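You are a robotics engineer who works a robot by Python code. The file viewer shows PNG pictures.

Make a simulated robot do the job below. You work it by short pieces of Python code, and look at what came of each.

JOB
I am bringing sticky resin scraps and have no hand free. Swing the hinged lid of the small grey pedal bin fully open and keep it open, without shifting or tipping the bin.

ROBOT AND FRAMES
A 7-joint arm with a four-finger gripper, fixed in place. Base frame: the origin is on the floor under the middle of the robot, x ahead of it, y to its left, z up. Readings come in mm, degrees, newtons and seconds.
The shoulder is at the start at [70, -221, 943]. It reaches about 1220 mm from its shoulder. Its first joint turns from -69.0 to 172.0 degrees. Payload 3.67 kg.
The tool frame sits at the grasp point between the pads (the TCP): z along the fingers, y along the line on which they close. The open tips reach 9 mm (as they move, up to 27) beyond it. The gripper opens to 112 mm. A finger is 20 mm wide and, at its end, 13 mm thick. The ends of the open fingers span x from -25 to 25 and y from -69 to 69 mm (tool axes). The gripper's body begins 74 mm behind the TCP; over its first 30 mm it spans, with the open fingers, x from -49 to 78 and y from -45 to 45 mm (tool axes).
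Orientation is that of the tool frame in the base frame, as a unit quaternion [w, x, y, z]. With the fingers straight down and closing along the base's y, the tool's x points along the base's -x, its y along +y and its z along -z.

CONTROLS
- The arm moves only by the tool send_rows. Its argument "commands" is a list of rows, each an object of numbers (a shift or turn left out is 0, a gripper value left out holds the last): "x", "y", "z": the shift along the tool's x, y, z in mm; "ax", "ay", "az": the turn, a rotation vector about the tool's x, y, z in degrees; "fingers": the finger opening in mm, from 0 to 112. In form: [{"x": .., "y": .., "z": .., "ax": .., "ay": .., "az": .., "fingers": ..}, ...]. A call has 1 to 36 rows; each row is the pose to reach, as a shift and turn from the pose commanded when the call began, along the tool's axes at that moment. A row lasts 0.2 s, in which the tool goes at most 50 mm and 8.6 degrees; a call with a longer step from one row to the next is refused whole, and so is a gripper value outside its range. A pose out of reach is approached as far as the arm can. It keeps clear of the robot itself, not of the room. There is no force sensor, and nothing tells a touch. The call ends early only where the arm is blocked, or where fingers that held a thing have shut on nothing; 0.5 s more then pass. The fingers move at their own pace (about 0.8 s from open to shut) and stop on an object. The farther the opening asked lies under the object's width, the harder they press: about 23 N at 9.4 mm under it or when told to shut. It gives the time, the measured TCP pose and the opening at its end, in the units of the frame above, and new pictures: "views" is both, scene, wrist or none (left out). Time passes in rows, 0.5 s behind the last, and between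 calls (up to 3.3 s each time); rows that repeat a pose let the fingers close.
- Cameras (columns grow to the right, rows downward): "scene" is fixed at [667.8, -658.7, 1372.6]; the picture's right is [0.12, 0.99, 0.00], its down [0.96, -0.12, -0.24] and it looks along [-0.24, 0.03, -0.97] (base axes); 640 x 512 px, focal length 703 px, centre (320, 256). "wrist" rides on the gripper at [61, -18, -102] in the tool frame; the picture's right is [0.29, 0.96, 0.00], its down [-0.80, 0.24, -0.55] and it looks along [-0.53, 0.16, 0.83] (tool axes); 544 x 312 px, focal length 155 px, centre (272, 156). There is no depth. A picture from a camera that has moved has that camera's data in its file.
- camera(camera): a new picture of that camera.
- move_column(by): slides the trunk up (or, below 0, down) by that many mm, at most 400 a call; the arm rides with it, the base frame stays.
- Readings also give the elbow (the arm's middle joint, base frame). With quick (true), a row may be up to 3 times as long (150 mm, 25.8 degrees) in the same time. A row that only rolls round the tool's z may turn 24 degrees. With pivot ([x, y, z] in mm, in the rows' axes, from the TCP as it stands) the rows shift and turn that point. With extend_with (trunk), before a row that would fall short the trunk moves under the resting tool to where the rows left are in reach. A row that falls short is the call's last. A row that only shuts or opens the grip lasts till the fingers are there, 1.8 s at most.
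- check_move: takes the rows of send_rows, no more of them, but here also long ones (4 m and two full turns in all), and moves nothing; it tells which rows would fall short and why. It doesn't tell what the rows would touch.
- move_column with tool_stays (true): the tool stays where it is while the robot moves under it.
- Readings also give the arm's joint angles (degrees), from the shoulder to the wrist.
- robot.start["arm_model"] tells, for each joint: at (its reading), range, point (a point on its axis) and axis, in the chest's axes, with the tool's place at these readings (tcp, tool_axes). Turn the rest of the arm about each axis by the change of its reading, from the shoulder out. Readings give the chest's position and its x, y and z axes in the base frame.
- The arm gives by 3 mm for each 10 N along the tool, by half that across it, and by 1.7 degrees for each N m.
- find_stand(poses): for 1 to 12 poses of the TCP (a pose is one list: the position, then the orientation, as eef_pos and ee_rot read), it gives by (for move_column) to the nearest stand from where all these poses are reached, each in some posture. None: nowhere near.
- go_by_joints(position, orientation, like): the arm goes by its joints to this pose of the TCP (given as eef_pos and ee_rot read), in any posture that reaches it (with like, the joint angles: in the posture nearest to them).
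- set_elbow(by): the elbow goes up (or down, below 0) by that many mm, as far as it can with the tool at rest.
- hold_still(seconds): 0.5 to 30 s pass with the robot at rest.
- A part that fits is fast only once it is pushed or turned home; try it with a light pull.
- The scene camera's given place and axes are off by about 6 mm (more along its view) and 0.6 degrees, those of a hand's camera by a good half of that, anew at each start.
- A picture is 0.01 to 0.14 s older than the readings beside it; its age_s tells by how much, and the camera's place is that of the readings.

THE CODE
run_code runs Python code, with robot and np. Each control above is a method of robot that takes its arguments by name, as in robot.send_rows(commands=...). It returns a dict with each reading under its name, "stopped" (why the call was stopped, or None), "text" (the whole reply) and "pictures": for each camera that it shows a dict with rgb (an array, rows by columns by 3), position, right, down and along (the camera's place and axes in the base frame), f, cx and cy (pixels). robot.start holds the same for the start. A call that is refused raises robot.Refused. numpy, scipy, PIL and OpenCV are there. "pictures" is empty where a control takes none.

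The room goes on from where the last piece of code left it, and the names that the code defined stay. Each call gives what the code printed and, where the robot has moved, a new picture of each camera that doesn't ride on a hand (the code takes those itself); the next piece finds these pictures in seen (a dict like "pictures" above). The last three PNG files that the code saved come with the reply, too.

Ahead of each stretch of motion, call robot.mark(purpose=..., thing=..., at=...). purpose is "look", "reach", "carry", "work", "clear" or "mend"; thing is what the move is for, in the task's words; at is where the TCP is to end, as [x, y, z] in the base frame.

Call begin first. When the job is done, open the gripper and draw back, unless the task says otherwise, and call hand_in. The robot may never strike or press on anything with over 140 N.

Request:
begin()

```text
The code runs in /workdir/runs/start0.
clock: 0.0
eef_pos: [426.3, -597.2, 758.1]
ee_rot: [0.0, -0.001, 1.0, 0.0]
grip_width: 112.1
joint angles: [122.1, -8.0, -69.2, 126.2, -109.4, 60.2, 73.1]
elbow: [516.9, -183.1, 1207.2]
trunk travel left (down, up): [-391.0, 449.0]
chest position: [0.6, -0.0, 942.7]
chest axes: [[1.0, -0.0002, -0.0002], [0.0002, 1.0, 0.0004], [0.0002, -0.0004, 1.0]]
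at 0 s; pictures: scene
```

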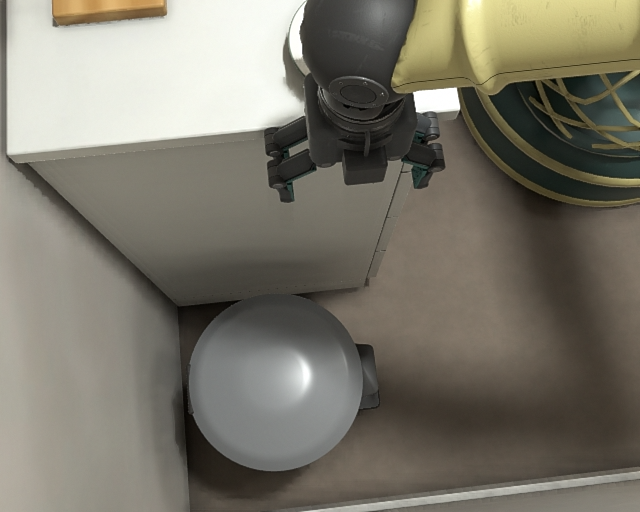

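```python
from PIL import Image
print(robot.start.keys())
print(robot.start['text'])
print(robot.start['arm_model'])
s=robot.camera(camera='scene'); w=robot.camera(camera='wrist')
ps=s['pictures']['scene']; pw=w['pictures']['wrist']
for p in (ps,pw):
    print({k:v for k,v in p.items() if k!='rgb'})
Image.fromarray(ps['rgb']).resize((1280,1024),Image.LANCZOS).save('s.png')
Image.fromarray(ps['rgb']).crop((160,270,420,500)).resize((1300,1150),Image.LANCZOS).save('sc.png')
Image.fromarray(pw['rgb']).resize((1632,936),Image.LANCZOS).save('w.png')
```

```text
dict_keys(['stopped', 'text', 'clock', 'eef_pos', 'ee_rot', 'grip_width', 'joint angles', 'elbow', 'trunk travel left (down, up)', 'chest position', 'chest axes', 'pictures', 'arm_model'])
clock: 0.0
eef_pos: [426.3, -597.2, 758.1]
ee_rot: [0.0, -0.001, 1.0, 0.0]
grip_width: 112.1
joint angles: [122.1, -8.0, -69.2, 126.2, -109.4, 60.2, 73.1]
elbow: [516.9, -183.1, 1207.2]
trunk travel left (down, up): [-391.0, 449.0]
chest position: [0.6, -0.0, 942.7]
chest axes: [[1.0, -0.0002, -0.0002], [0.0002, 1.0, 0.0004], [0.0002, -0.0004, 1.0]]
{'at': [122.15, -8.04, -69.17, 126.15, -109.43, 60.16, 73.07], 'range': [[-66.0, 170.0], [-23.0, 147.0], [-147.0, 147.0], [2.0, 144.0], [-164.0, 164.0], [-115.0, 115.0], [-172.0, 172.0]], 'point': [[69.8, -135.8, 0.1], [69.8, -221.1, 0.2], [200.6, -199.3, 82.4], [516.7, -182.2, 265.7], [509.2, -325.5, 199.9], [426.8, -596.3, 37.5], [426.8, -596.4, -17.5]], 'axis': [[0.0, -1.0, 0.0004], [0.5322, -0.0003, -0.8466], [0.8383, 0.14, 0.5269], [0.4554, 0.3518, -0.8179], [-0.2524, -0.8299, -0.4975], [0.9566, -0.2913, 0.0006], [0.0005, -0.0003, -1.0]], 'slides': [False, False, False, False, False, False, False], 'tcp': [426.9, -596.4, -184.0], 'tool_axes': [[-1.0, 0.0001, -0.0005], [0.0001, 1.0, -0.0003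], [0.0005, -0.0003, -1.0]]}
{'position': array([ 667.8, -658.7, 1372.6]), 'right': array([0.1205, 0.9927, 0.    ]), 'down': array([ 0.9641, -0.117 , -0.2385]), 'along': array([-0.2367,  0.0287, -0.9712]), 'f': 703.4, 'cx': 320.0, 'cy': 256.0, 'age_s': 0.104}
{'position': array([ 364.6, -617.1,  860.8]), 'right': array([-2.874e-01,  9.578e-01, -6.000e-04]), 'down': array([0.7975, 0.2396, 0.5538]), 'along': array([ 0.5305,  0.1587, -0.8327]), 'f': 155.4, 'cx': 272.0, 'cy': 156.0, 'age_s': 0.048}
at 0 s; pictures: s.png, sc.png, w.png
```

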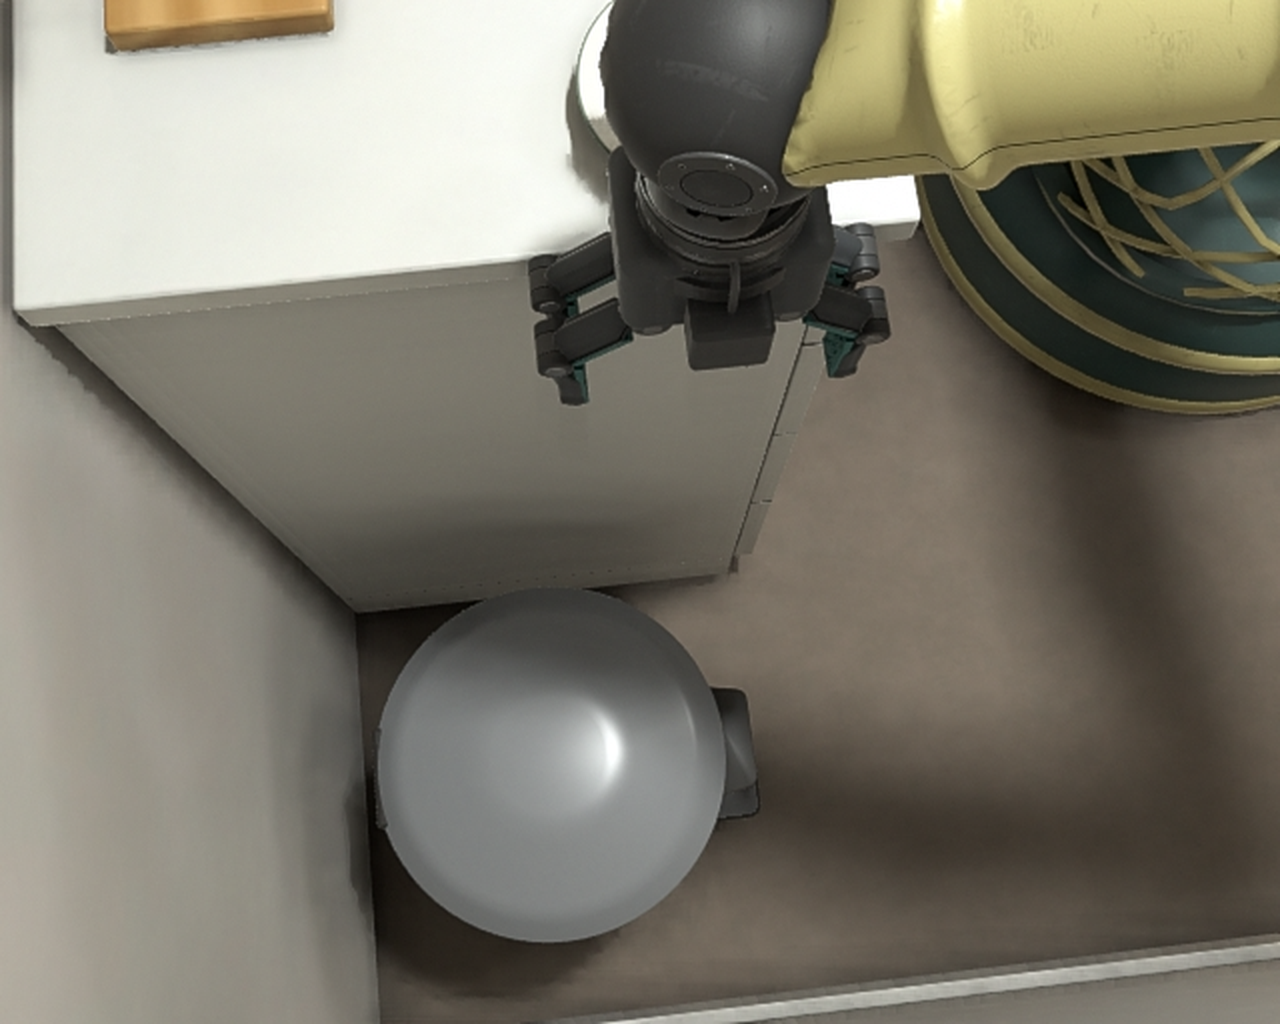

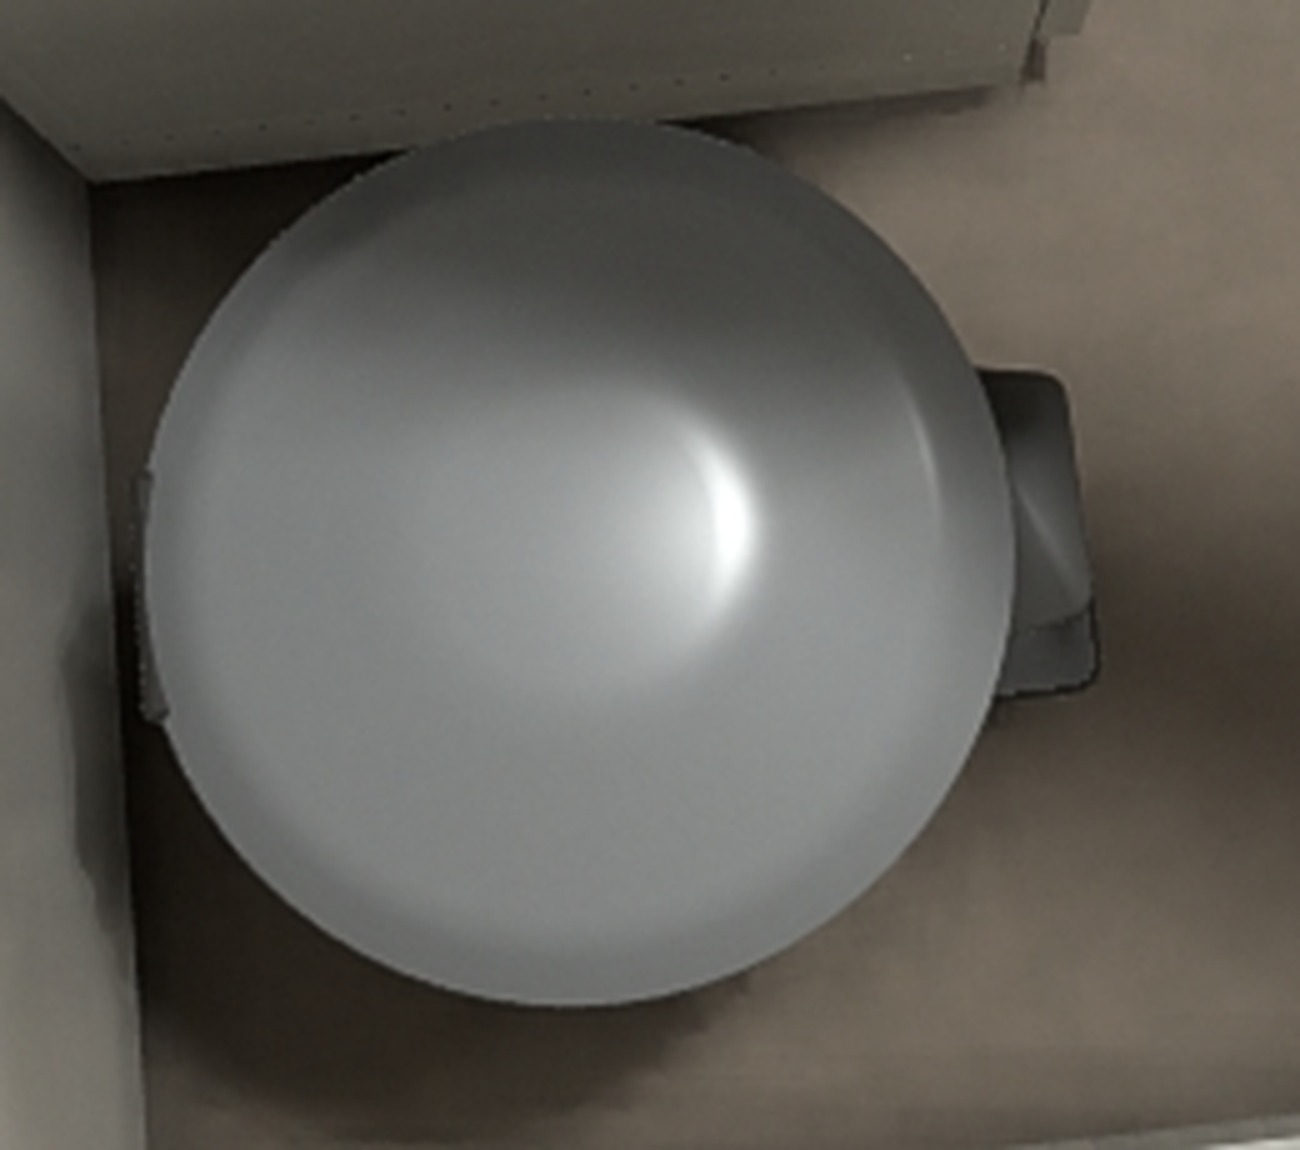

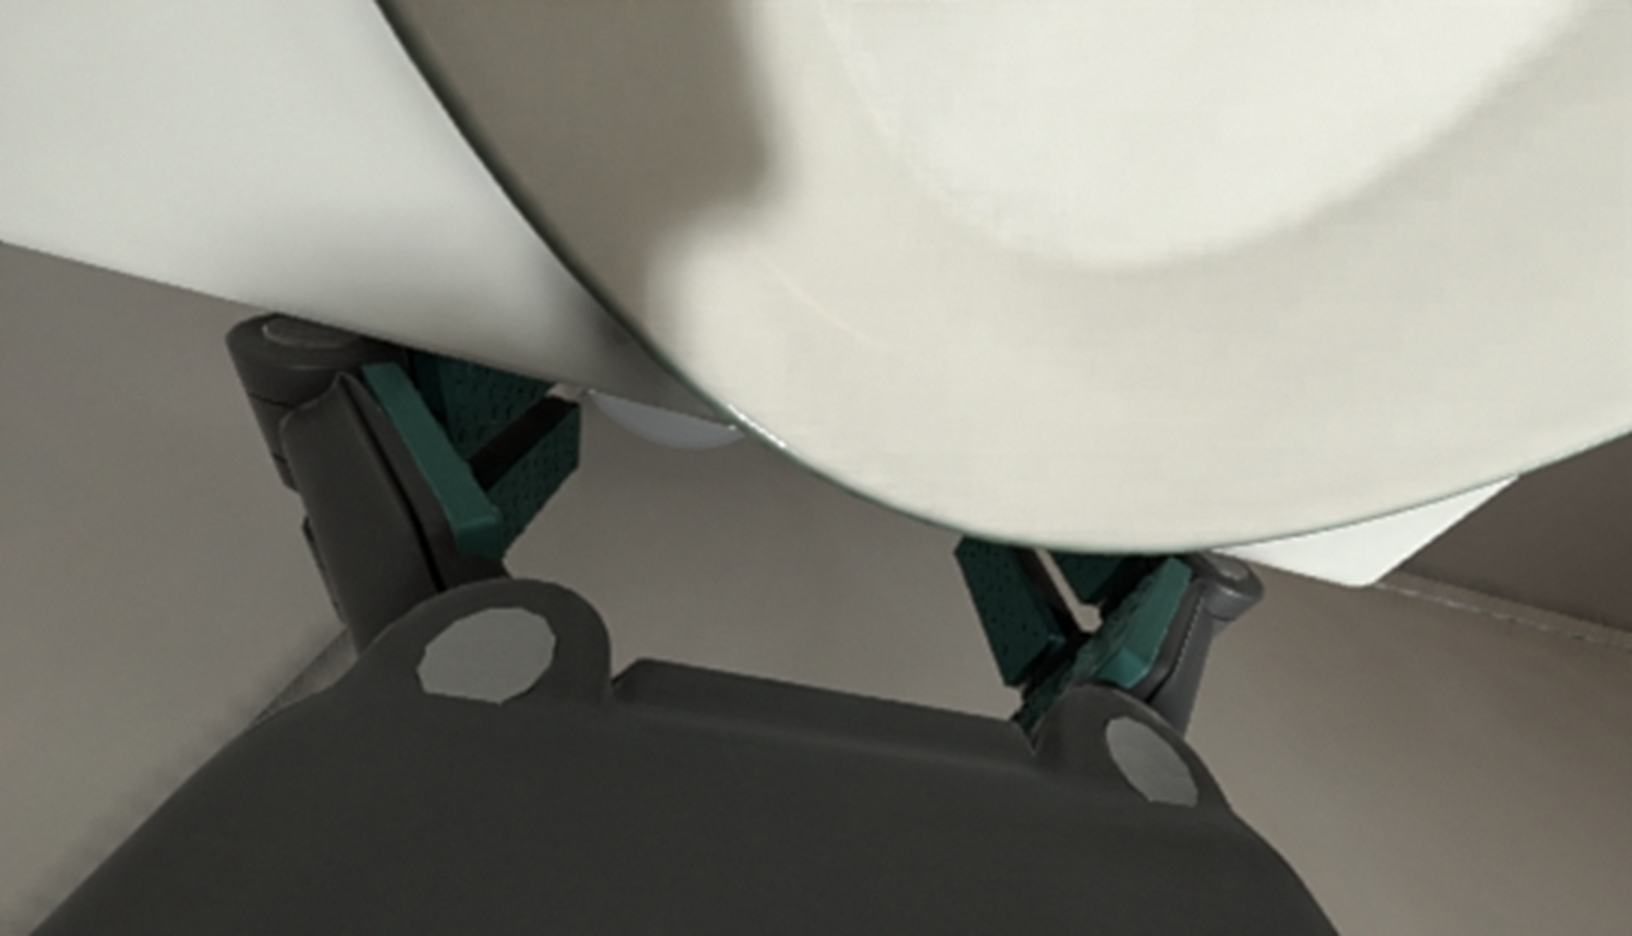

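```python
def ray(p,u,v):
    d=p['along']+p['right']*(u-p['cx'])/p['f']+p['down']*(v-p['cy'])/p['f']
    return np.array(p['position'],float),d/np.linalg.norm(d)
def atz(p,u,v,z):
    o,d=ray(p,u,v); return o+d*(z-o[2])/d[2]
def proj(p,P):
    d=np.array(P,float)-p['position']; z=d@p['along']
    return np.array([p['cx']+p['f']*(d@p['right'])/z,p['cy']+p['f']*(d@p['down'])/z])
def tri(obs):
    A=np.zeros((3,3));b=np.zeros(3)
    for p,u,v in obs:
        o,d=ray(p,u,v);M=np.eye(3)-np.outer(d,d);A+=M;b+=M@o
    X=np.linalg.solve(A,b)
    return X,[np.round(proj(p,X)-[u,v],1) for p,u,v in obs]
np.set_printoptions(precision=1,suppress=True)
for n,(u,v) in dict(corner=(178.5,306.5),cabfront=(366,286.5),wallL=(189,511),wallB1=(270,511),wallB2=(639,468),base=(590,207),base2=(462,110)).items():
    print(n,atz(ps,u,v,0))
print('counter corner',tri([(ps,459,110),(pw,1368/3,586/3)]))
for z in (800,820,840):
    print(z,atz(ps,459,110,z),atz(ps,7,155,z),atz(ps,458,89,z))
for z in (0,20,40,60):
    print('pedal',z,[atz(ps,*q,z) for q in ((356,343.5),(373,344.5),(380,407),(359,409))])
for z in (250,300,350,400):
    print('lid',z,[atz(ps,*q,z) for q in ((189,383),(363,381),(276,293.5),(274,471))])
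Image.fromarray(ps['rgb']).crop((330,325,410,425)).resize((960,1200),Image.BICUBIC).point(lambda x:min(255,x*2)).save('sc.png')
Image.fromarray(ps['rgb']).crop((240,0,500,220)).resize((1300,1100),Image.BICUBIC).save('sd.png')
```

```text
corner [ 401.5 -907.8    0. ]
cabfront [ 406.3 -534.9    0. ]
wallL [ 785.1 -916.4    0. ]
wallB1 [ 803.1 -768.1    0. ]
wallB2 [810.6 -74.9   0. ]
base [297.4 -57.8   0. ]
base2 [  53.5 -281.4   -0. ]
counter corner (array([ 403.9, -499.5,  796.4]), [array([ 2.7, -6.2]), array([-14.8,   0.6])])
800 [ 411.2 -503.9  800. ] [ 405.8 -900.8  800. ] [ 391.1 -501.4  800. ]
820 [ 420.2 -509.3  820. ] [ 414.9 -892.4  820. ] [ 400.8 -506.9  820. ]
840 [ 429.1 -514.7  840. ] [ 424.1 -883.9  840. ] [ 410.4 -512.4  840. ]
pedal 0 [array([ 516.1, -569.6,    0. ]), array([ 522., -537.,    0.]), array([ 641.7, -540.2,    0. ]), array([ 640.5, -580.5,    0. ])]
pedal 20 [array([ 518.3, -570.9,   20. ]), array([ 524.2, -538.8,   20. ]), array([ 642.1, -541.9,   20. ]), array([ 640.9, -581.6,   20. ])]
pedal 40 [array([ 520.5, -572.2,   40. ]), array([ 526.3, -540.5,   40. ]), array([ 642.4, -543.7,   40. ]), array([ 641.3, -582.8,   40. ])]
pedal 60 [array([ 522.7, -573.5,   60. ]), array([ 528.4, -542.3,   60. ]), array([ 642.8, -545.4,   60. ]), array([ 641.7, -583.9,   60. ])]
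lid 250 [array([ 573.6, -854.9,  250. ]), array([ 603.6, -582.7,  250. ]), array([ 447.8, -703.9,  250. ]), array([ 721.7, -736.1,  250. ])]
lid 300 [array([ 577.8, -846.2,  300. ]), array([ 606.4, -586.1,  300. ]), array([ 457.6, -701.9,  300. ]), array([ 719.3, -732.6,  300. ])]
lid 350 [array([ 582. , -837.5,  350. ]), array([ 609.3, -589.5,  350. ]), array([ 467.4, -699.9,  350. ]), array([ 716.9, -729.2,  350. ])]
lid 400 [array([ 586.2, -828.7,  400. ]), array([ 612.1, -592.9,  400. ]), array([ 477.2, -697.9,  400. ]), array([ 714.5, -725.8,  400. ])]
at 0 s; pictures: sc.png, sd.png
```

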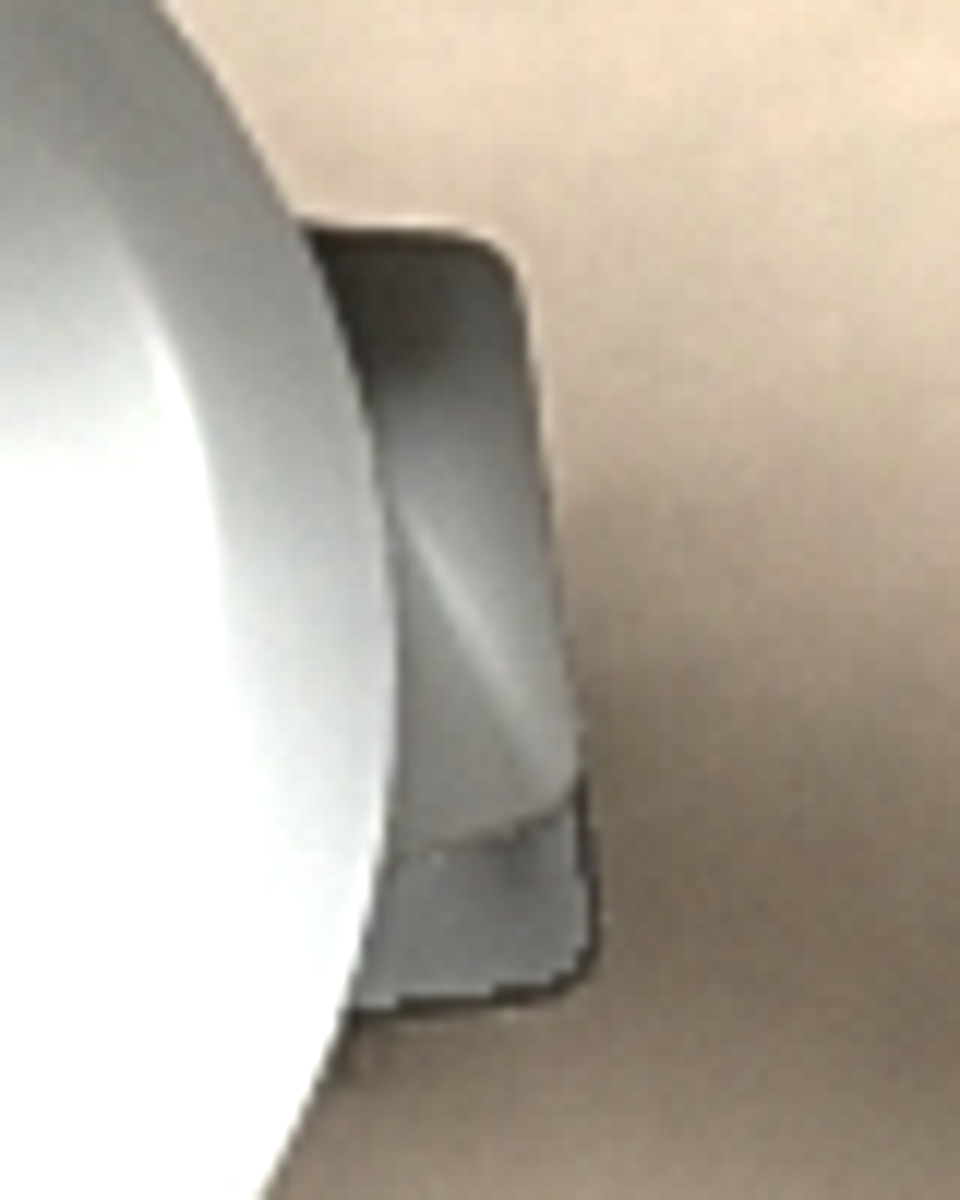

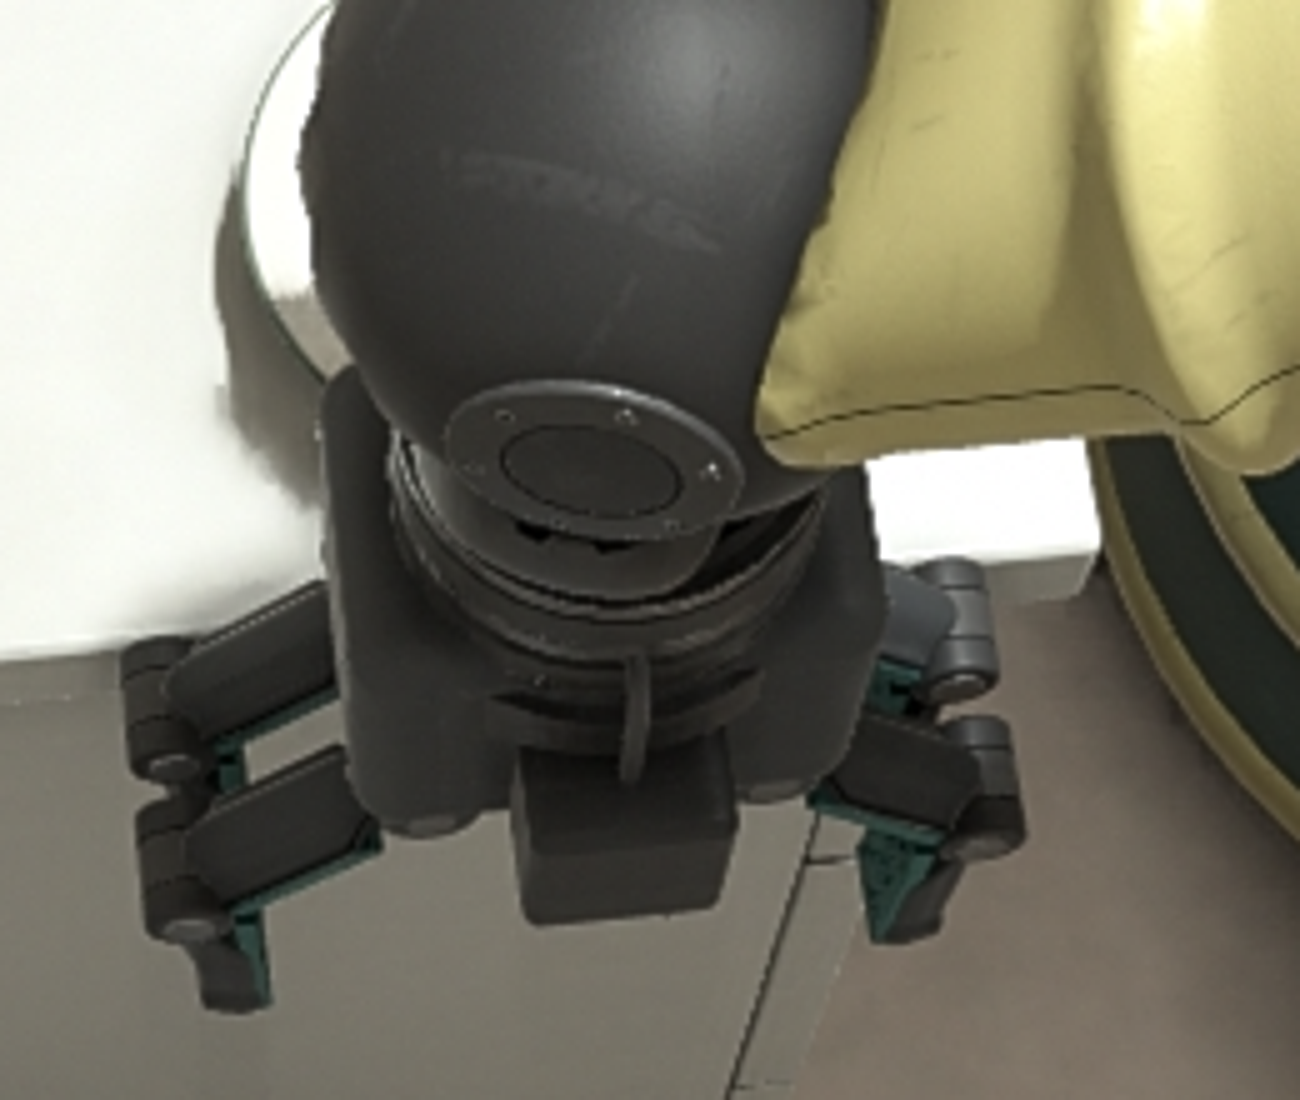

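```python
from scipy.spatial.transform import Rotation as Rot
from scipy.optimize import least_squares
lid_s=[(160+u/5,270+v/5) for u,v in [(580,118),(400,152),(250,265),(160,440),(146,560),(190,770),(300,908),(440,987),(570,1007),(720,982),(870,893),(975,745),(1014,560),(985,385),(880,235),(740,148)]]
lid_w=[(u/3,v/3) for u,v in [(600,407),(630,430),(665,444),(700,448),(735,442)]]
def res(q):
    cx,cy,z,r=q;o=[]
    for p,L in ((ps,lid_s),(pw,lid_w)):
        for u,v in L:
            P=atz(p,u,v,z);o.append(np.hypot(P[0]-cx,P[1]-cy)-r)
    return o
f=least_squares(res,[590,-716,300,130]);print(f.x,f.fun)
def R_of(q): return Rot.from_quat([q[1],q[2],q[3],q[0]])
def q_of(R): x,y,z,w=R.as_quat(); return [w,x,y,z]
Rdown=Rot.from_matrix(np.diag([-1.,1,-1]))
def Rtilt(t,yaw=0): return Rot.from_euler('z',yaw,degrees=True)*Rot.from_euler('x',-t,degrees=True)*Rdown
print(Rtilt(20).as_matrix())
def rows_for(p0,R0,poses):
    out=[]
    for P,R,g in poses:
        d=R0.inv().apply(np.array(P,float)-p0); a=(R0.inv()*R).as_rotvec(degrees=True)
        r=dict(x=d[0],y=d[1],z=d[2],ax=a[0],ay=a[1],az=a[2]); r={k:float(v) for k,v in r.items()}
        if g is not None: r['fingers']=float(g)
        out.append(r)
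    return out
p0=np.array(robot.start['eef_pos']);R0=R_of(robot.start['ee_rot'])
c=robot.check_move(commands=rows_for(p0,R0,[([520,-585,760],Rdown,None),([583,-500,500],Rtilt(12),None),([583,-510,200],Rtilt(18),None),([583,-550,80],Rtilt(18),None),([583,-550,30],Rtilt(18),None)]))
print(c['text'])
print(robot.find_stand(poses=[[583,-550,30]+q_of(Rtilt(18)),[583,-500,500]+q_of(Rtilt(12))])['text'])
```

```text
[ 591.5 -714.1  339.1  127.2] [-0.4  1.6  1.3 -0.5 -1.8 -0.5 -0.2  0.4  0.3  0.5  0.7 -0.1 -1.   0.3
 -0.3 -0.7  1.   0.  -1.1 -0.9  1.2]
[[-1.   0.   0. ]
 [ 0.   0.9 -0.3]
 [-0.  -0.3 -0.9]]
every row is in reach
by: -200.0
at 0 s; pictures: scene
```

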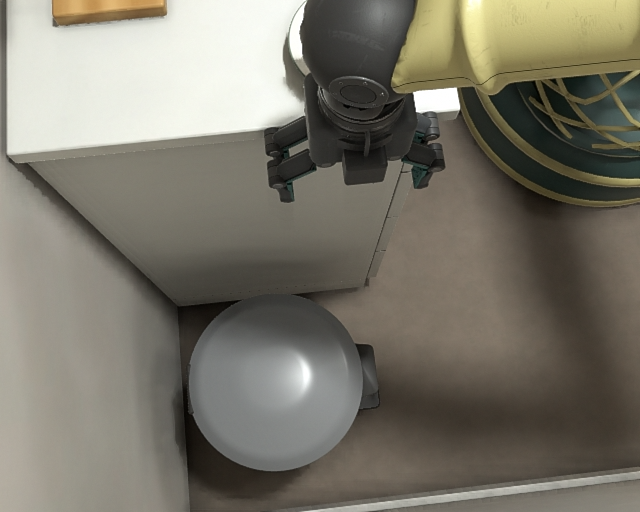

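```python
M=robot.start['arm_model']
def fk(q,chest):
    pts=np.array(M['point'],float);ax=np.array(M['axis'],float)
    Rc=np.eye(3);t=np.zeros(3);P=[];A=[]
    for i in range(7):
        P.append(Rc@pts[i]+t);A.append(Rc@ax[i])
        Ri=Rot.from_rotvec(ax[i]/np.linalg.norm(ax[i])*np.radians(q[i]-M['at'][i])).as_matrix()
        t=t+Rc@(pts[i]-Ri@pts[i]);Rc=Rc@Ri
    return Rc@np.array(M['tcp'])+t+chest,Rot.from_matrix(Rc@np.array(M['tool_axes']).T),np.array(P)+chest,np.array(A)
def ik(q,chest,P,R):
    q=np.array(q,float)
    for _ in range(60):
        p,r,pts,A=fk(q,chest)
        e=np.r_[(P-p)/1000,(R*r.inv()).as_rotvec()*.3]
        J=np.vstack([np.cross(A,(p-pts)/1000).T,A.T*.3])
        q+=np.degrees(J.T@np.linalg.solve(J@J.T+1e-4*np.eye(6),e))
    return q
def dbox(P):
    return np.linalg.norm(np.maximum(P-np.array([408,-500,800]),0),axis=-1)
from scipy.interpolate import PchipInterpolator
def path(wps,step=35):
    W=np.array(wps,float);s=np.r_[0,np.cumsum(np.linalg.norm(np.diff(W[:,:3],axis=0),axis=1))]
    f=PchipInterpolator(s,W);n=int(np.ceil(s[-1]/step))
    return f(np.linspace(0,s[-1],n+1)[1:])
for tilt in (10,16):
  for dz in (0,-200):
    W=path([[*p0,0],[500,-585,760,0],[570,-520,690,3],[584,-470,500,8],[584,-500,200,tilt],[584,-553,80,tilt],[584,-553,30,tilt]],50)
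    q=np.array(robot.start['joint angles']);print('tilt',tilt,'dz',dz)
    for i,wv in enumerate(W):
        ch=np.array(robot.start['chest position'])+[0,0,dz*np.clip((690-wv[2])/200,0,1)]
        q=ik(q,ch,wv[:3],Rtilt(wv[3]));p,r,pts,A=fk(q,ch)
        seg=np.vstack([np.linspace(pts[1],pts[3],20),np.linspace(pts[3],pts[5],20)])
        if i%3==2 or i==len(W)-1: print(wv,q,pts[3],round(dbox(seg).min()))
```

```text
tilt 10 dz 0
[ 551.4 -546.4  727.1    1.5] [ 117.1  -16.   -63.3  118.2 -106.3   61.1   88.1] [ 530.8 -108.8 1160.1] 206
[ 580.3 -486.4  602.1    5.8] [108.7 -21.4 -54.4 118.2 -93.2  51.3  89.6] [ 546.3  -59.4 1081.1] 177
[ 584.  -470.9  454.2    8.5] [ 97.2 -20.1 -47.9 112.2 -79.6  42.4  86.5] [567.3 -68.2 980.7] 187
[ 584.  -483.3  307.5    9.7] [ 84.4 -15.5 -44.9 100.1 -71.1  36.3  85. ] [ 573.6 -107.5  867.8] 184
[ 584.  -512.9  167.    10. ] [ 71.7  -8.6 -43.5  82.7 -70.5  31.   88.9] [ 553.9 -168.3  755.3] 178
[ 584. -553.   30.   10.] [ 57.    0.  -44.   57.4 -81.5  27.  105.5] [ 492.2 -247.   637.5] 162
tilt 10 dz -200
[ 551.4 -546.4  727.1    1.5] [ 117.1  -16.   -63.3  118.2 -106.3   61.1   88.1] [ 530.8 -108.8 1160.1] 206
[ 580.3 -486.4  602.1    5.8] [ 114.4  -24.   -59.4  119.8 -101.3   56.5   93.1] [ 522.4  -38.  1039.2] 177
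[ 584.  -470.9  454.2    8.5] [111.6 -26.3 -57.2 120.3 -97.2  52.7  93.6] [523.8 -18.6 901.3] 187
[ 584.  -483.3  307.5    9.7] [100.5 -21.3 -50.9 114.8 -83.6  44.4  87.7] [561.1 -58.7 810.6] 184
[ 584.  -512.9  167.    10. ] [ 88.5 -14.8 -47.7 103.8 -74.4  39.3  84.1] [ 579.4 -114.9  705. ] 178
[ 584. -553.   30.   10.] [ 76.3  -7.3 -45.8  87.9 -71.7  35.1  85.8] [ 568.6 -181.   594.8] 175
tilt 16 dz 0
[ 551.4 -546.4  727.1    1.5] [ 117.1  -16.   -63.3  118.2 -106.3   61.1   88.1] [ 530.8 -108.8 1160.1] 206
[ 580.3 -486.4  602.1    5.5] [108.7 -21.2 -54.4 118.1 -93.3  51.6  89.6] [ 546.7  -61.1 1081.8] 177
[ 584.  -470.9  454.2    9.4] [ 97.  -20.6 -48.  112.3 -79.4  41.7  86.7] [566.2 -64.1 979.2] 188
[ 584.  -483.3  307.5   14.2] [ 83.5 -17.8 -45.7 100.6 -69.5  32.4  85.9] [567.3 -86.8 860.5] 190
[ 584.  -512.9  167.    16. ] [ 70.8 -11.2 -44.5  83.3 -69.2  25.3  90.4] [ 548.4 -145.1  749.1] 182
[ 584. -553.   30.   16.] [ 56.7  -2.  -44.5  58.2 -85.1  20.9 110.4] [ 491.2 -229.   635.2] 169
tilt 16 dz -200
[ 551.4 -546.4  727.1    1.5] [ 117.1  -16.   -63.3  118.2 -106.3   61.1   88.1] [ 530.8 -108.8 1160.1] 206
[ 580.3 -486.4  602.1    5.5] [ 114.5  -23.8  -59.3  119.7 -101.4   56.8   93.1] [ 522.7  -39.8 1040.1] 177
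[ 584.  -470.9  454.2    9.4] [111.4 -26.8 -57.3 120.5 -97.   52.   93.8] [522.8 -14.5 899.2] 188
[ 584.  -483.3  307.5   14.2] [ 99.4 -23.9 -51.6 115.5 -82.1  40.9  88.7] [554.7 -36.8 800.1] 190
[ 584.  -512.9  167.    16. ] [ 87.  -18.1 -48.9 104.6 -71.9  34.7  85.2] [571.3 -85.7 692.1] 182
[ 584. -553.   30.   16.] [ 74.9 -10.4 -47.4  88.8 -69.2  30.1  86.9] [ 562.4 -153.4  584.4] 176
at 0 s; pictures: none, as the robot has not moved
```

```python
def timed(wps,vmax=44,acc=12):
    W=np.array(wps,float);s=np.r_[0,np.cumsum(np.linalg.norm(np.diff(W[:,:3],axis=0),axis=1))]
    f=PchipInterpolator(s,W);D=f(np.linspace(0,s[-1],2000))
    L=np.r_[0,np.cumsum(np.linalg.norm(np.diff(D[:,:3],axis=0),axis=1))]
    n=2
    while True:
        v=np.array([min(vmax,acc*(i+1),acc*(n-i)) for i in range(n)],float)
        if v.sum()>=L[-1]:break
        n+=1
    ss=np.cumsum(v)*L[-1]/v.sum()
    return np.array([np.interp(ss,L,D[:,k]) for k in range(W.shape[1])]).T
W=timed([[*p0,0],[500,-588,760,0],[568,-545,690,2],[584,-505,500,8],[584,-510,200,12]])
poses=[(wv[:3],Rtilt(wv[3]),(None if wv[0]<490 else 0)) for wv in W]
rows=rows_for(p0,R0,poses);print(len(rows));print(W[:6])
ck=robot.check_move(commands=rows)['text'];print(ck)
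if 'every row is in reach' in ck:
    robot.mark(purpose='reach',thing='pedal of the small grey pedal bin',at=[584,-510,200])
    r1=robot.send_rows(commands=rows,views='both');print(r1['text'])
    pc,Rc=W[-1,:3].copy(),Rtilt(12)
    w1=r1['pictures']['wrist']
    Image.fromarray(w1['rgb']).resize((1632,936),Image.LANCZOS).save('w.png')
```

```text
19
[[ 437.7 -596.9  758.8    0. ]
 [ 460.5 -595.   759.6    0. ]
 [ 494.3 -589.3  760.     0. ]
 [ 530.3 -575.3  746.7    0.4]
 [ 555.5 -558.   718.2    1.2]
 [ 569.5 -542.3  682.4    2.2]]
every row is in reach
clock: 4.3
eef_pos: [584.1, -510.1, 198.0]
ee_rot: [-0.001, 0.001, 0.994, -0.105]
grip_width: 0.4
joint angles: [80.1, -3.8, -33.2, 87.1, -73.3, 21.0, 81.4]
elbow: [574.5, -205.4, 820.8]
joints allow a turn about the tool's z of: [290.0, -150.0]
trunk travel left (down, up): [-391.0, 449.0]
chest position: [0.5, 0.3, 942.3]
chest axes: [[1.0, 0.0, -0.0001], [0.0, 1.0, 0.0001], [0.0001, -0.0001, 1.0]]
at 4 s; pictures: scene, w.png
```

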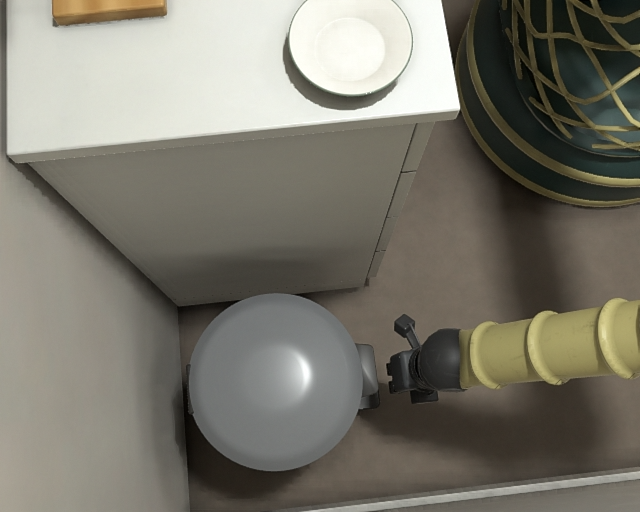

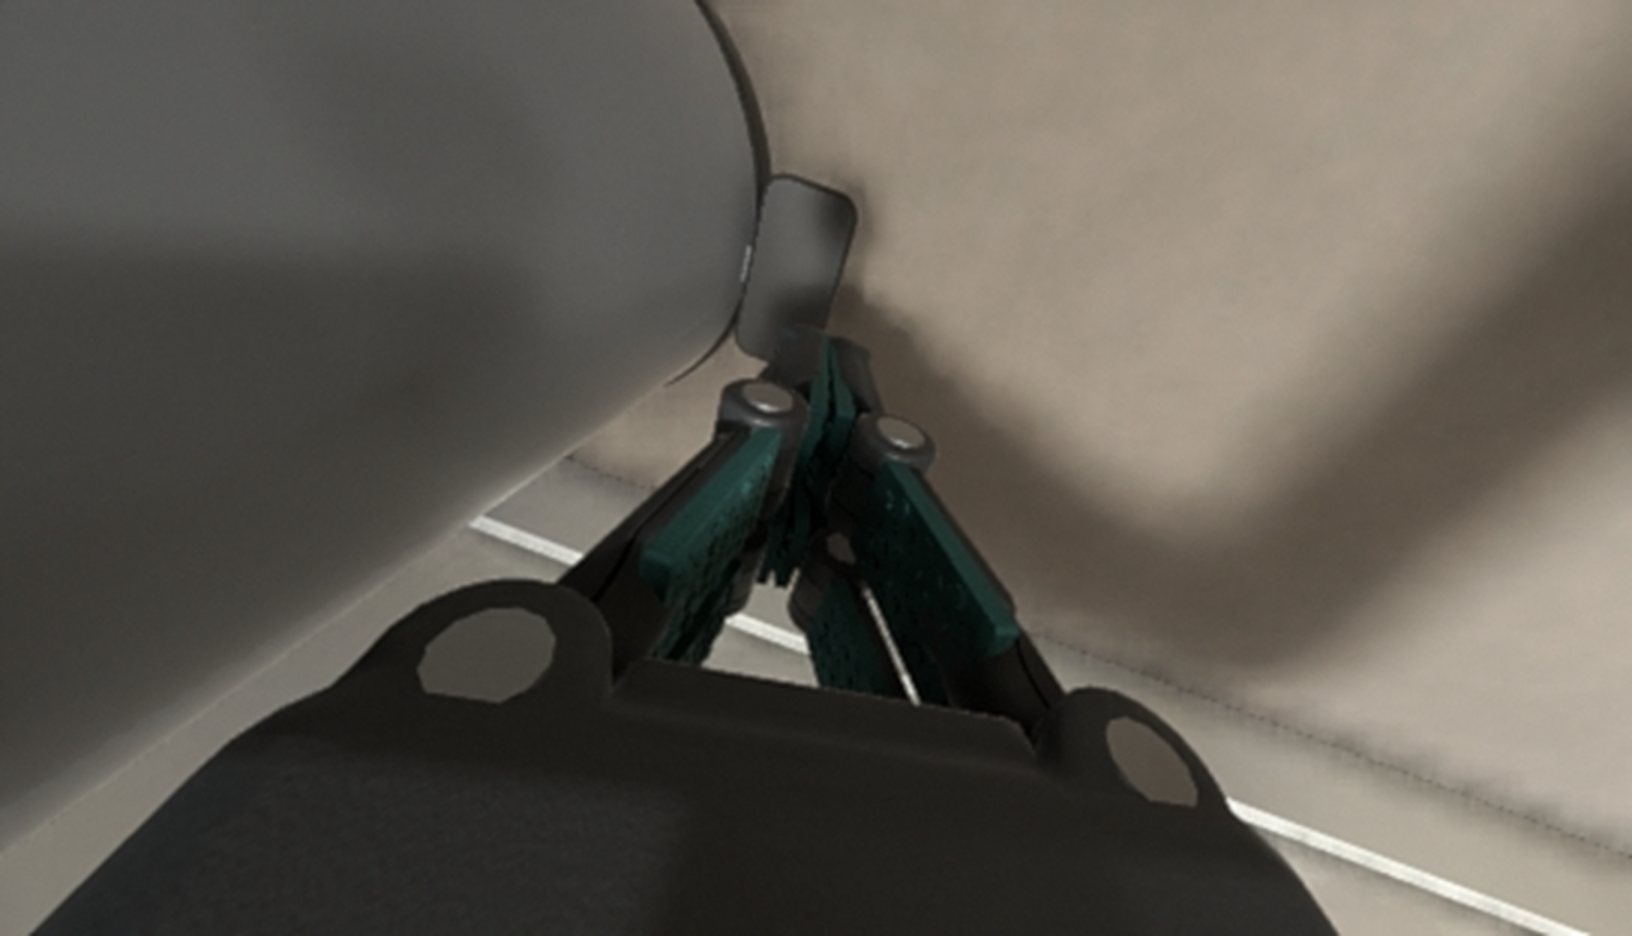

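```python
w1=robot.camera(camera='wrist')['pictures']['wrist']; s1=robot.camera(camera='scene')['pictures']['scene']
print({k:v for k,v in w1.items() if k!='rgb'})
def crop(p,box,k,name,g=1.0):
    im=Image.fromarray(p['rgb']).crop(box); im=im.resize((im.width*k,im.height*k),Image.BICUBIC).point(lambda x:min(255,int(x*g))); im.save(name)
crop(w1,(210,40,310,140),11,'w.png',1.8)
crop(s1,(340,305,460,425),9,'sc.png',1.8)
for z in (0,20,30,40,50):
    print(z,[atz(w1,u/3,v/3,z)[:2] for u,v in ((770,170),(863,197),(733,348),(826,325))])
P=np.array(r1['eef_pos']);R=R_of(r1['ee_rot'])
for t in ([25,-13,27],[25,13,27],[-25,-13,27],[25,0,27]):
    X=P+R.apply(t);print(t,X,proj(w1,X),proj(s1,X))
```

```text
{'position': array([ 523.1, -506.3,  302.8]), 'right': array([-0.3,  0.9, -0.2]), 'down': array([0.8, 0.3, 0.5]), 'along': array([ 0.5, -0. , -0.8]), 'f': 155.4, 'cx': 272.0, 'cy': 156.0, 'age_s': 0.036}
0 [array([ 535.5, -595.1]), array([ 532.6, -539.8]), array([ 643.8, -595.6]), array([ 607.1, -538.5])]
20 [array([ 534.6, -589.2]), array([ 532. , -537.6]), array([ 635.9, -589.7]), array([ 601.6, -536.4])]
30 [array([ 534.2, -586.3]), array([ 531.7, -536.5]), array([ 631.9, -586.7]), array([ 598.8, -535.4])]
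40 [array([ 533.8, -583.3]), array([ 531.4, -535.4]), array([ 627.9, -583.8]), array([ 596. , -534.3])]
50 [array([ 533.4, -580.4]), array([ 531. , -534.3]), array([ 623.9, -580.8]), array([ 593.2, -533.2])]
[25, -13, 27] [ 559.  -528.4  174.4] [265.7 105.2] [388.5 353.7]
[25, 13, 27] [ 559.1 -503.   168.9] [295.1 114. ] [403.  352.2]
[-25, -13, 27] [ 609.  -528.5  174.3] [252.4 153.9] [392.7 383.3]
[25, 0, 27] [ 559.  -515.7  171.6] [280.6 109.7] [395.8 352.9]
at 4 s; pictures: w.png, sc.png
```

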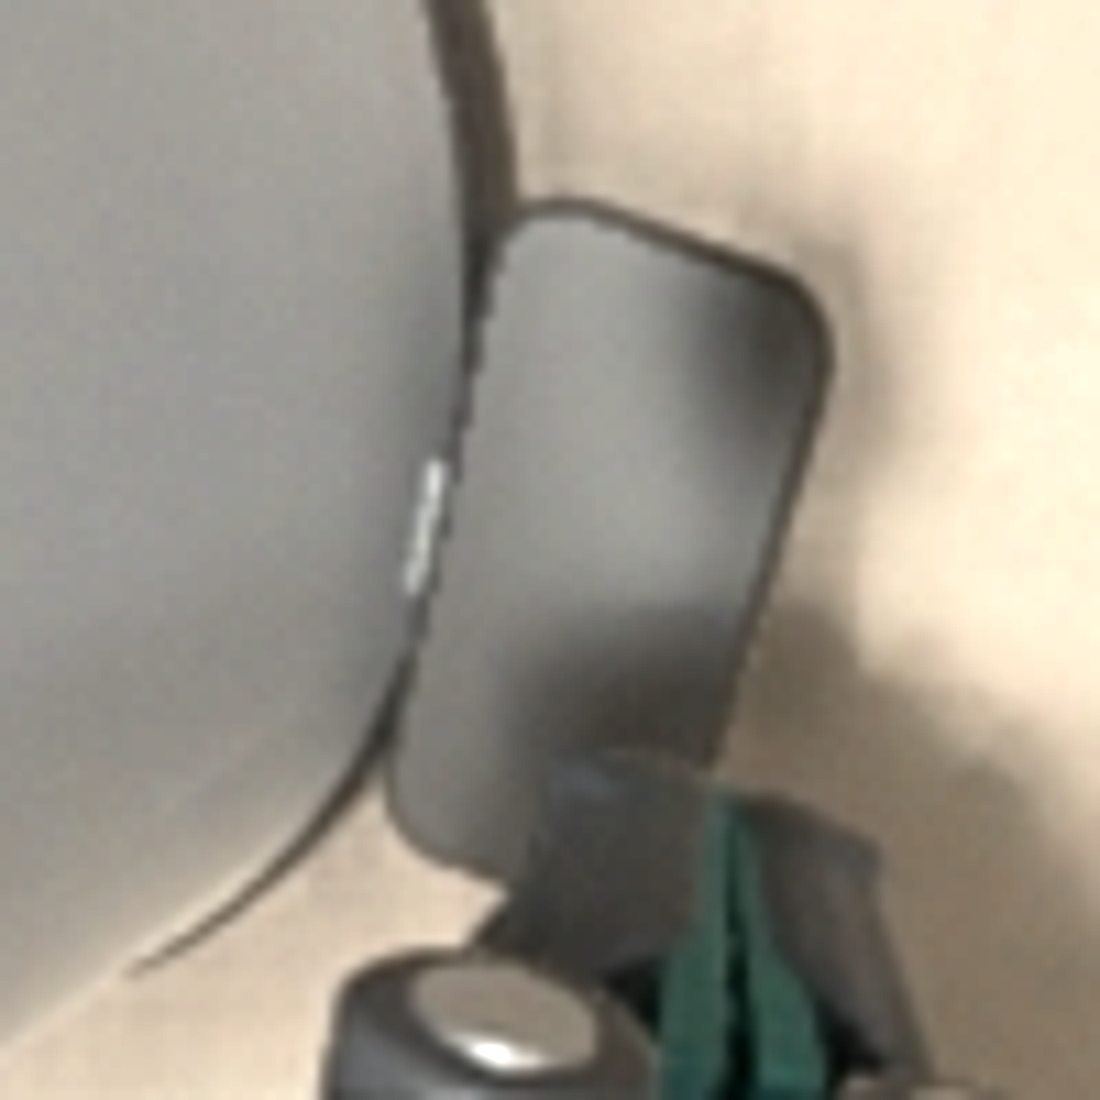

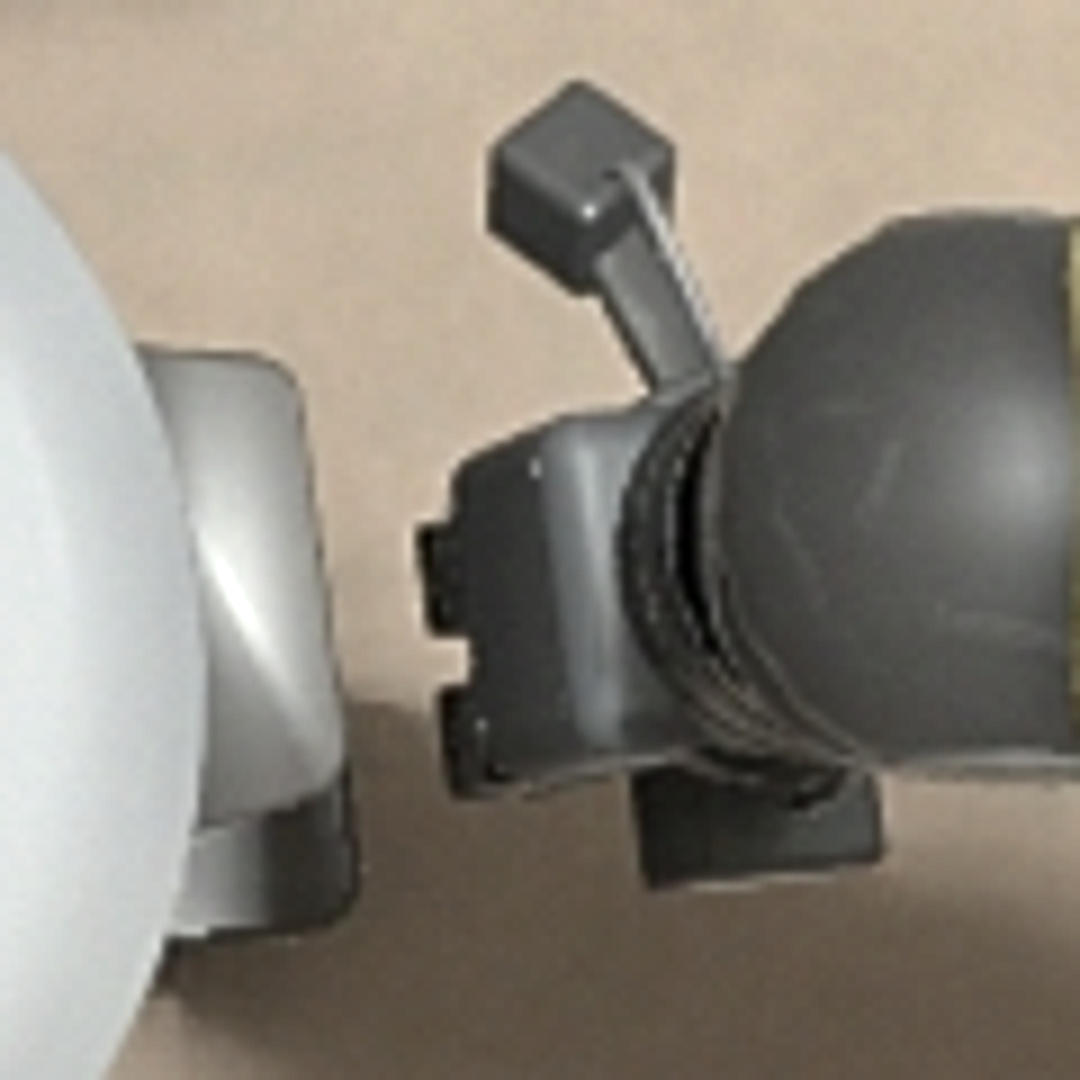

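```python
# correct the scene camera by the fingertips (continuous pixel coordinates)
obs=np.array([[340+418/9,305+525/9],[340+450/9,305+797/9]])
pre=np.array([proj(s1,P+R.apply(t)) for t in ([25,-13,27],[-25,-13,27])])
off=(obs-pre).mean(0);print(off)
def cs(p):
    q=dict(p);q['cx']=p['cx']+off[0];q['cy']=p['cy']+off[1];return q
S=cs(ps)
def res(q):
    cx,cy,z,r=q;o=[]
    for p,L in ((S,lid_s),(pw,lid_w)):
        for u,v in L:
            X=atz(p,u,v,z);o.append(np.hypot(X[0]-cx,X[1]-cy)-r)
    return o
f=least_squares(res,[590,-716,300,130]);print('lid',f.x)
print('tab',atz(S,340+300/9,305+370/9,f.x[2]),atz(S,340+343/9,305+770/9,f.x[2]))
cw=lambda a,b:(210+a/11,40+b/11)
csn=lambda a,b:(340+a/9,305+b/9)
for z in (20,30,40,50,60):
    print(z,'far edge w',atz(w1,*cw(480,882),z)[:2],'s',atz(S,*csn(200,939),z)[:2],atz(S,*csn(300,930),z)[:2],'front w',atz(w1,*cw(728,740),z)[:2],atz(w1,*cw(825,400),z)[:2],'s',atz(S,*csn(358,850),z)[:2],'near',atz(w1,*cw(700,235),z)[:2],'lever',atz(w1,*cw(437,460),z)[:2],atz(w1,*cw(411,593),z)[:2])
for z in (0,15,30):
    print(z,[atz(w1,*q,z)[:2] for q in ((696/3,0),cw(425,0),cw(465,250),cw(400,670),cw(280,855),cw(140,965))])
```

```text
[-2.4  9.9]
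lid [ 579.4 -708.4  359.3  125.3]
tab [ 548.8 -563.3  359.3] [ 612.3 -565.3  359.3]
20 far edge w [ 637.4 -570. ] s [ 624.7 -568.7] [ 625.4 -547.7] front w [ 599.2 -535.5] [ 547.5 -536.7] s [ 610.5 -533.3] near [ 532.9 -560.9] lever [ 573.7 -592.3] [ 594.4 -592.3]
30 far edge w [ 633.3 -567.8] s [ 625.  -569.4] [ 625.7 -548.5] front w [ 596.6 -534.5] [ 546.6 -535.6] s [ 610.9 -534.2] near [ 532.5 -559. ] lever [ 571.9 -589.3] [ 591.9 -589.2]
40 far edge w [ 629.3 -565.5] s [ 625.3 -570.1] [ 626.  -549.3] front w [ 593.9 -533.4] [ 545.7 -534.5] s [ 611.3 -535.1] near [ 532.2 -557.1] lever [ 570.2 -586.2] [ 589.3 -586.2]
50 far edge w [ 625.3 -563.3] s [ 625.6 -570.7] [ 626.3 -550.1] front w [ 591.2 -532.4] [ 544.9 -533.4] s [ 611.8 -536.1] near [ 531.8 -555.1] lever [ 568.4 -583.2] [ 586.8 -583.1]
60 far edge w [ 621.2 -561. ] s [ 625.9 -571.4] [ 626.6 -551. ] front w [ 588.5 -531.4] [ 544.  -532.4] s [ 612.2 -537. ] near [ 531.5 -553.2] lever [ 566.6 -580.2] [ 584.3 -580.1]
0 [array([ 476.2, -649.6]), array([ 516.9, -613.8]), array([ 546.4, -600.6]), array([ 612.8, -597.6]), array([ 654.3, -613.5]), array([ 687.4, -638.3])]
15 [array([ 478.5, -642.5]), array([ 517.2, -608.5]), array([ 545.2, -595.9]), array([ 608.4, -593.1]), array([ 647.8, -608.2]), array([ 679.3, -631.7])]
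30 [array([ 480.8, -635.4]), array([ 517.5, -603.1]), array([ 544.1, -591.2]), array([ 603.9, -588.5]), array([ 641.3, -602.9]), array([ 671.1, -625.2])]
at 4 s; pictures: none, as the robot has not moved
```

```python
TIP=np.array([0,0,27.])
tgt=np.array([579,-558,76.])-Rtilt(20).apply(TIP);print(tgt)
W=timed([[*pc,12],[580.5,-537,148,17.5],[*tgt,20]],vmax=30,acc=10)
robot.mark(purpose='reach',thing='pedal of the small grey pedal bin',at=[float(v) for v in tgt])
r2=robot.send_rows(commands=rows_for(pc,Rc,[(wv[:3],Rtilt(wv[3]),None) for wv in W]));print(r2['text'])
pc,Rc=W[-1,:3].copy(),Rtilt(20)
w2=robot.camera(camera='wrist')['pictures']['wrist']
Image.fromarray(w2['rgb']).resize((1632,936),Image.LANCZOS).save('w.png')
crop(w2,(210,50,340,180),9,'wc.png',1.8)
```

```text
[ 579.  -548.8  101.4]
clock: 6.0
eef_pos: [580.9, -547.4, 101.1]
ee_rot: [0.002, 0.001, 0.985, -0.174]
grip_width: 0.4
joint angles: [69.2, -0.4, -31.9, 72.4, -77.3, 9.9, 88.6]
elbow: [545.6, -240.3, 730.0]
joints allow a turn about the tool's z of: [290.0, -190.0]
trunk travel left (down, up): [-391.0, 449.0]
chest position: [0.6, 0.2, 942.5]
chest axes: [[1.0, 0.0001, -0.0002], [-0.0001, 1.0, 0.0003], [0.0002, -0.0003, 1.0]]
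at 6 s; pictures: scene, w.png, wc.png
```

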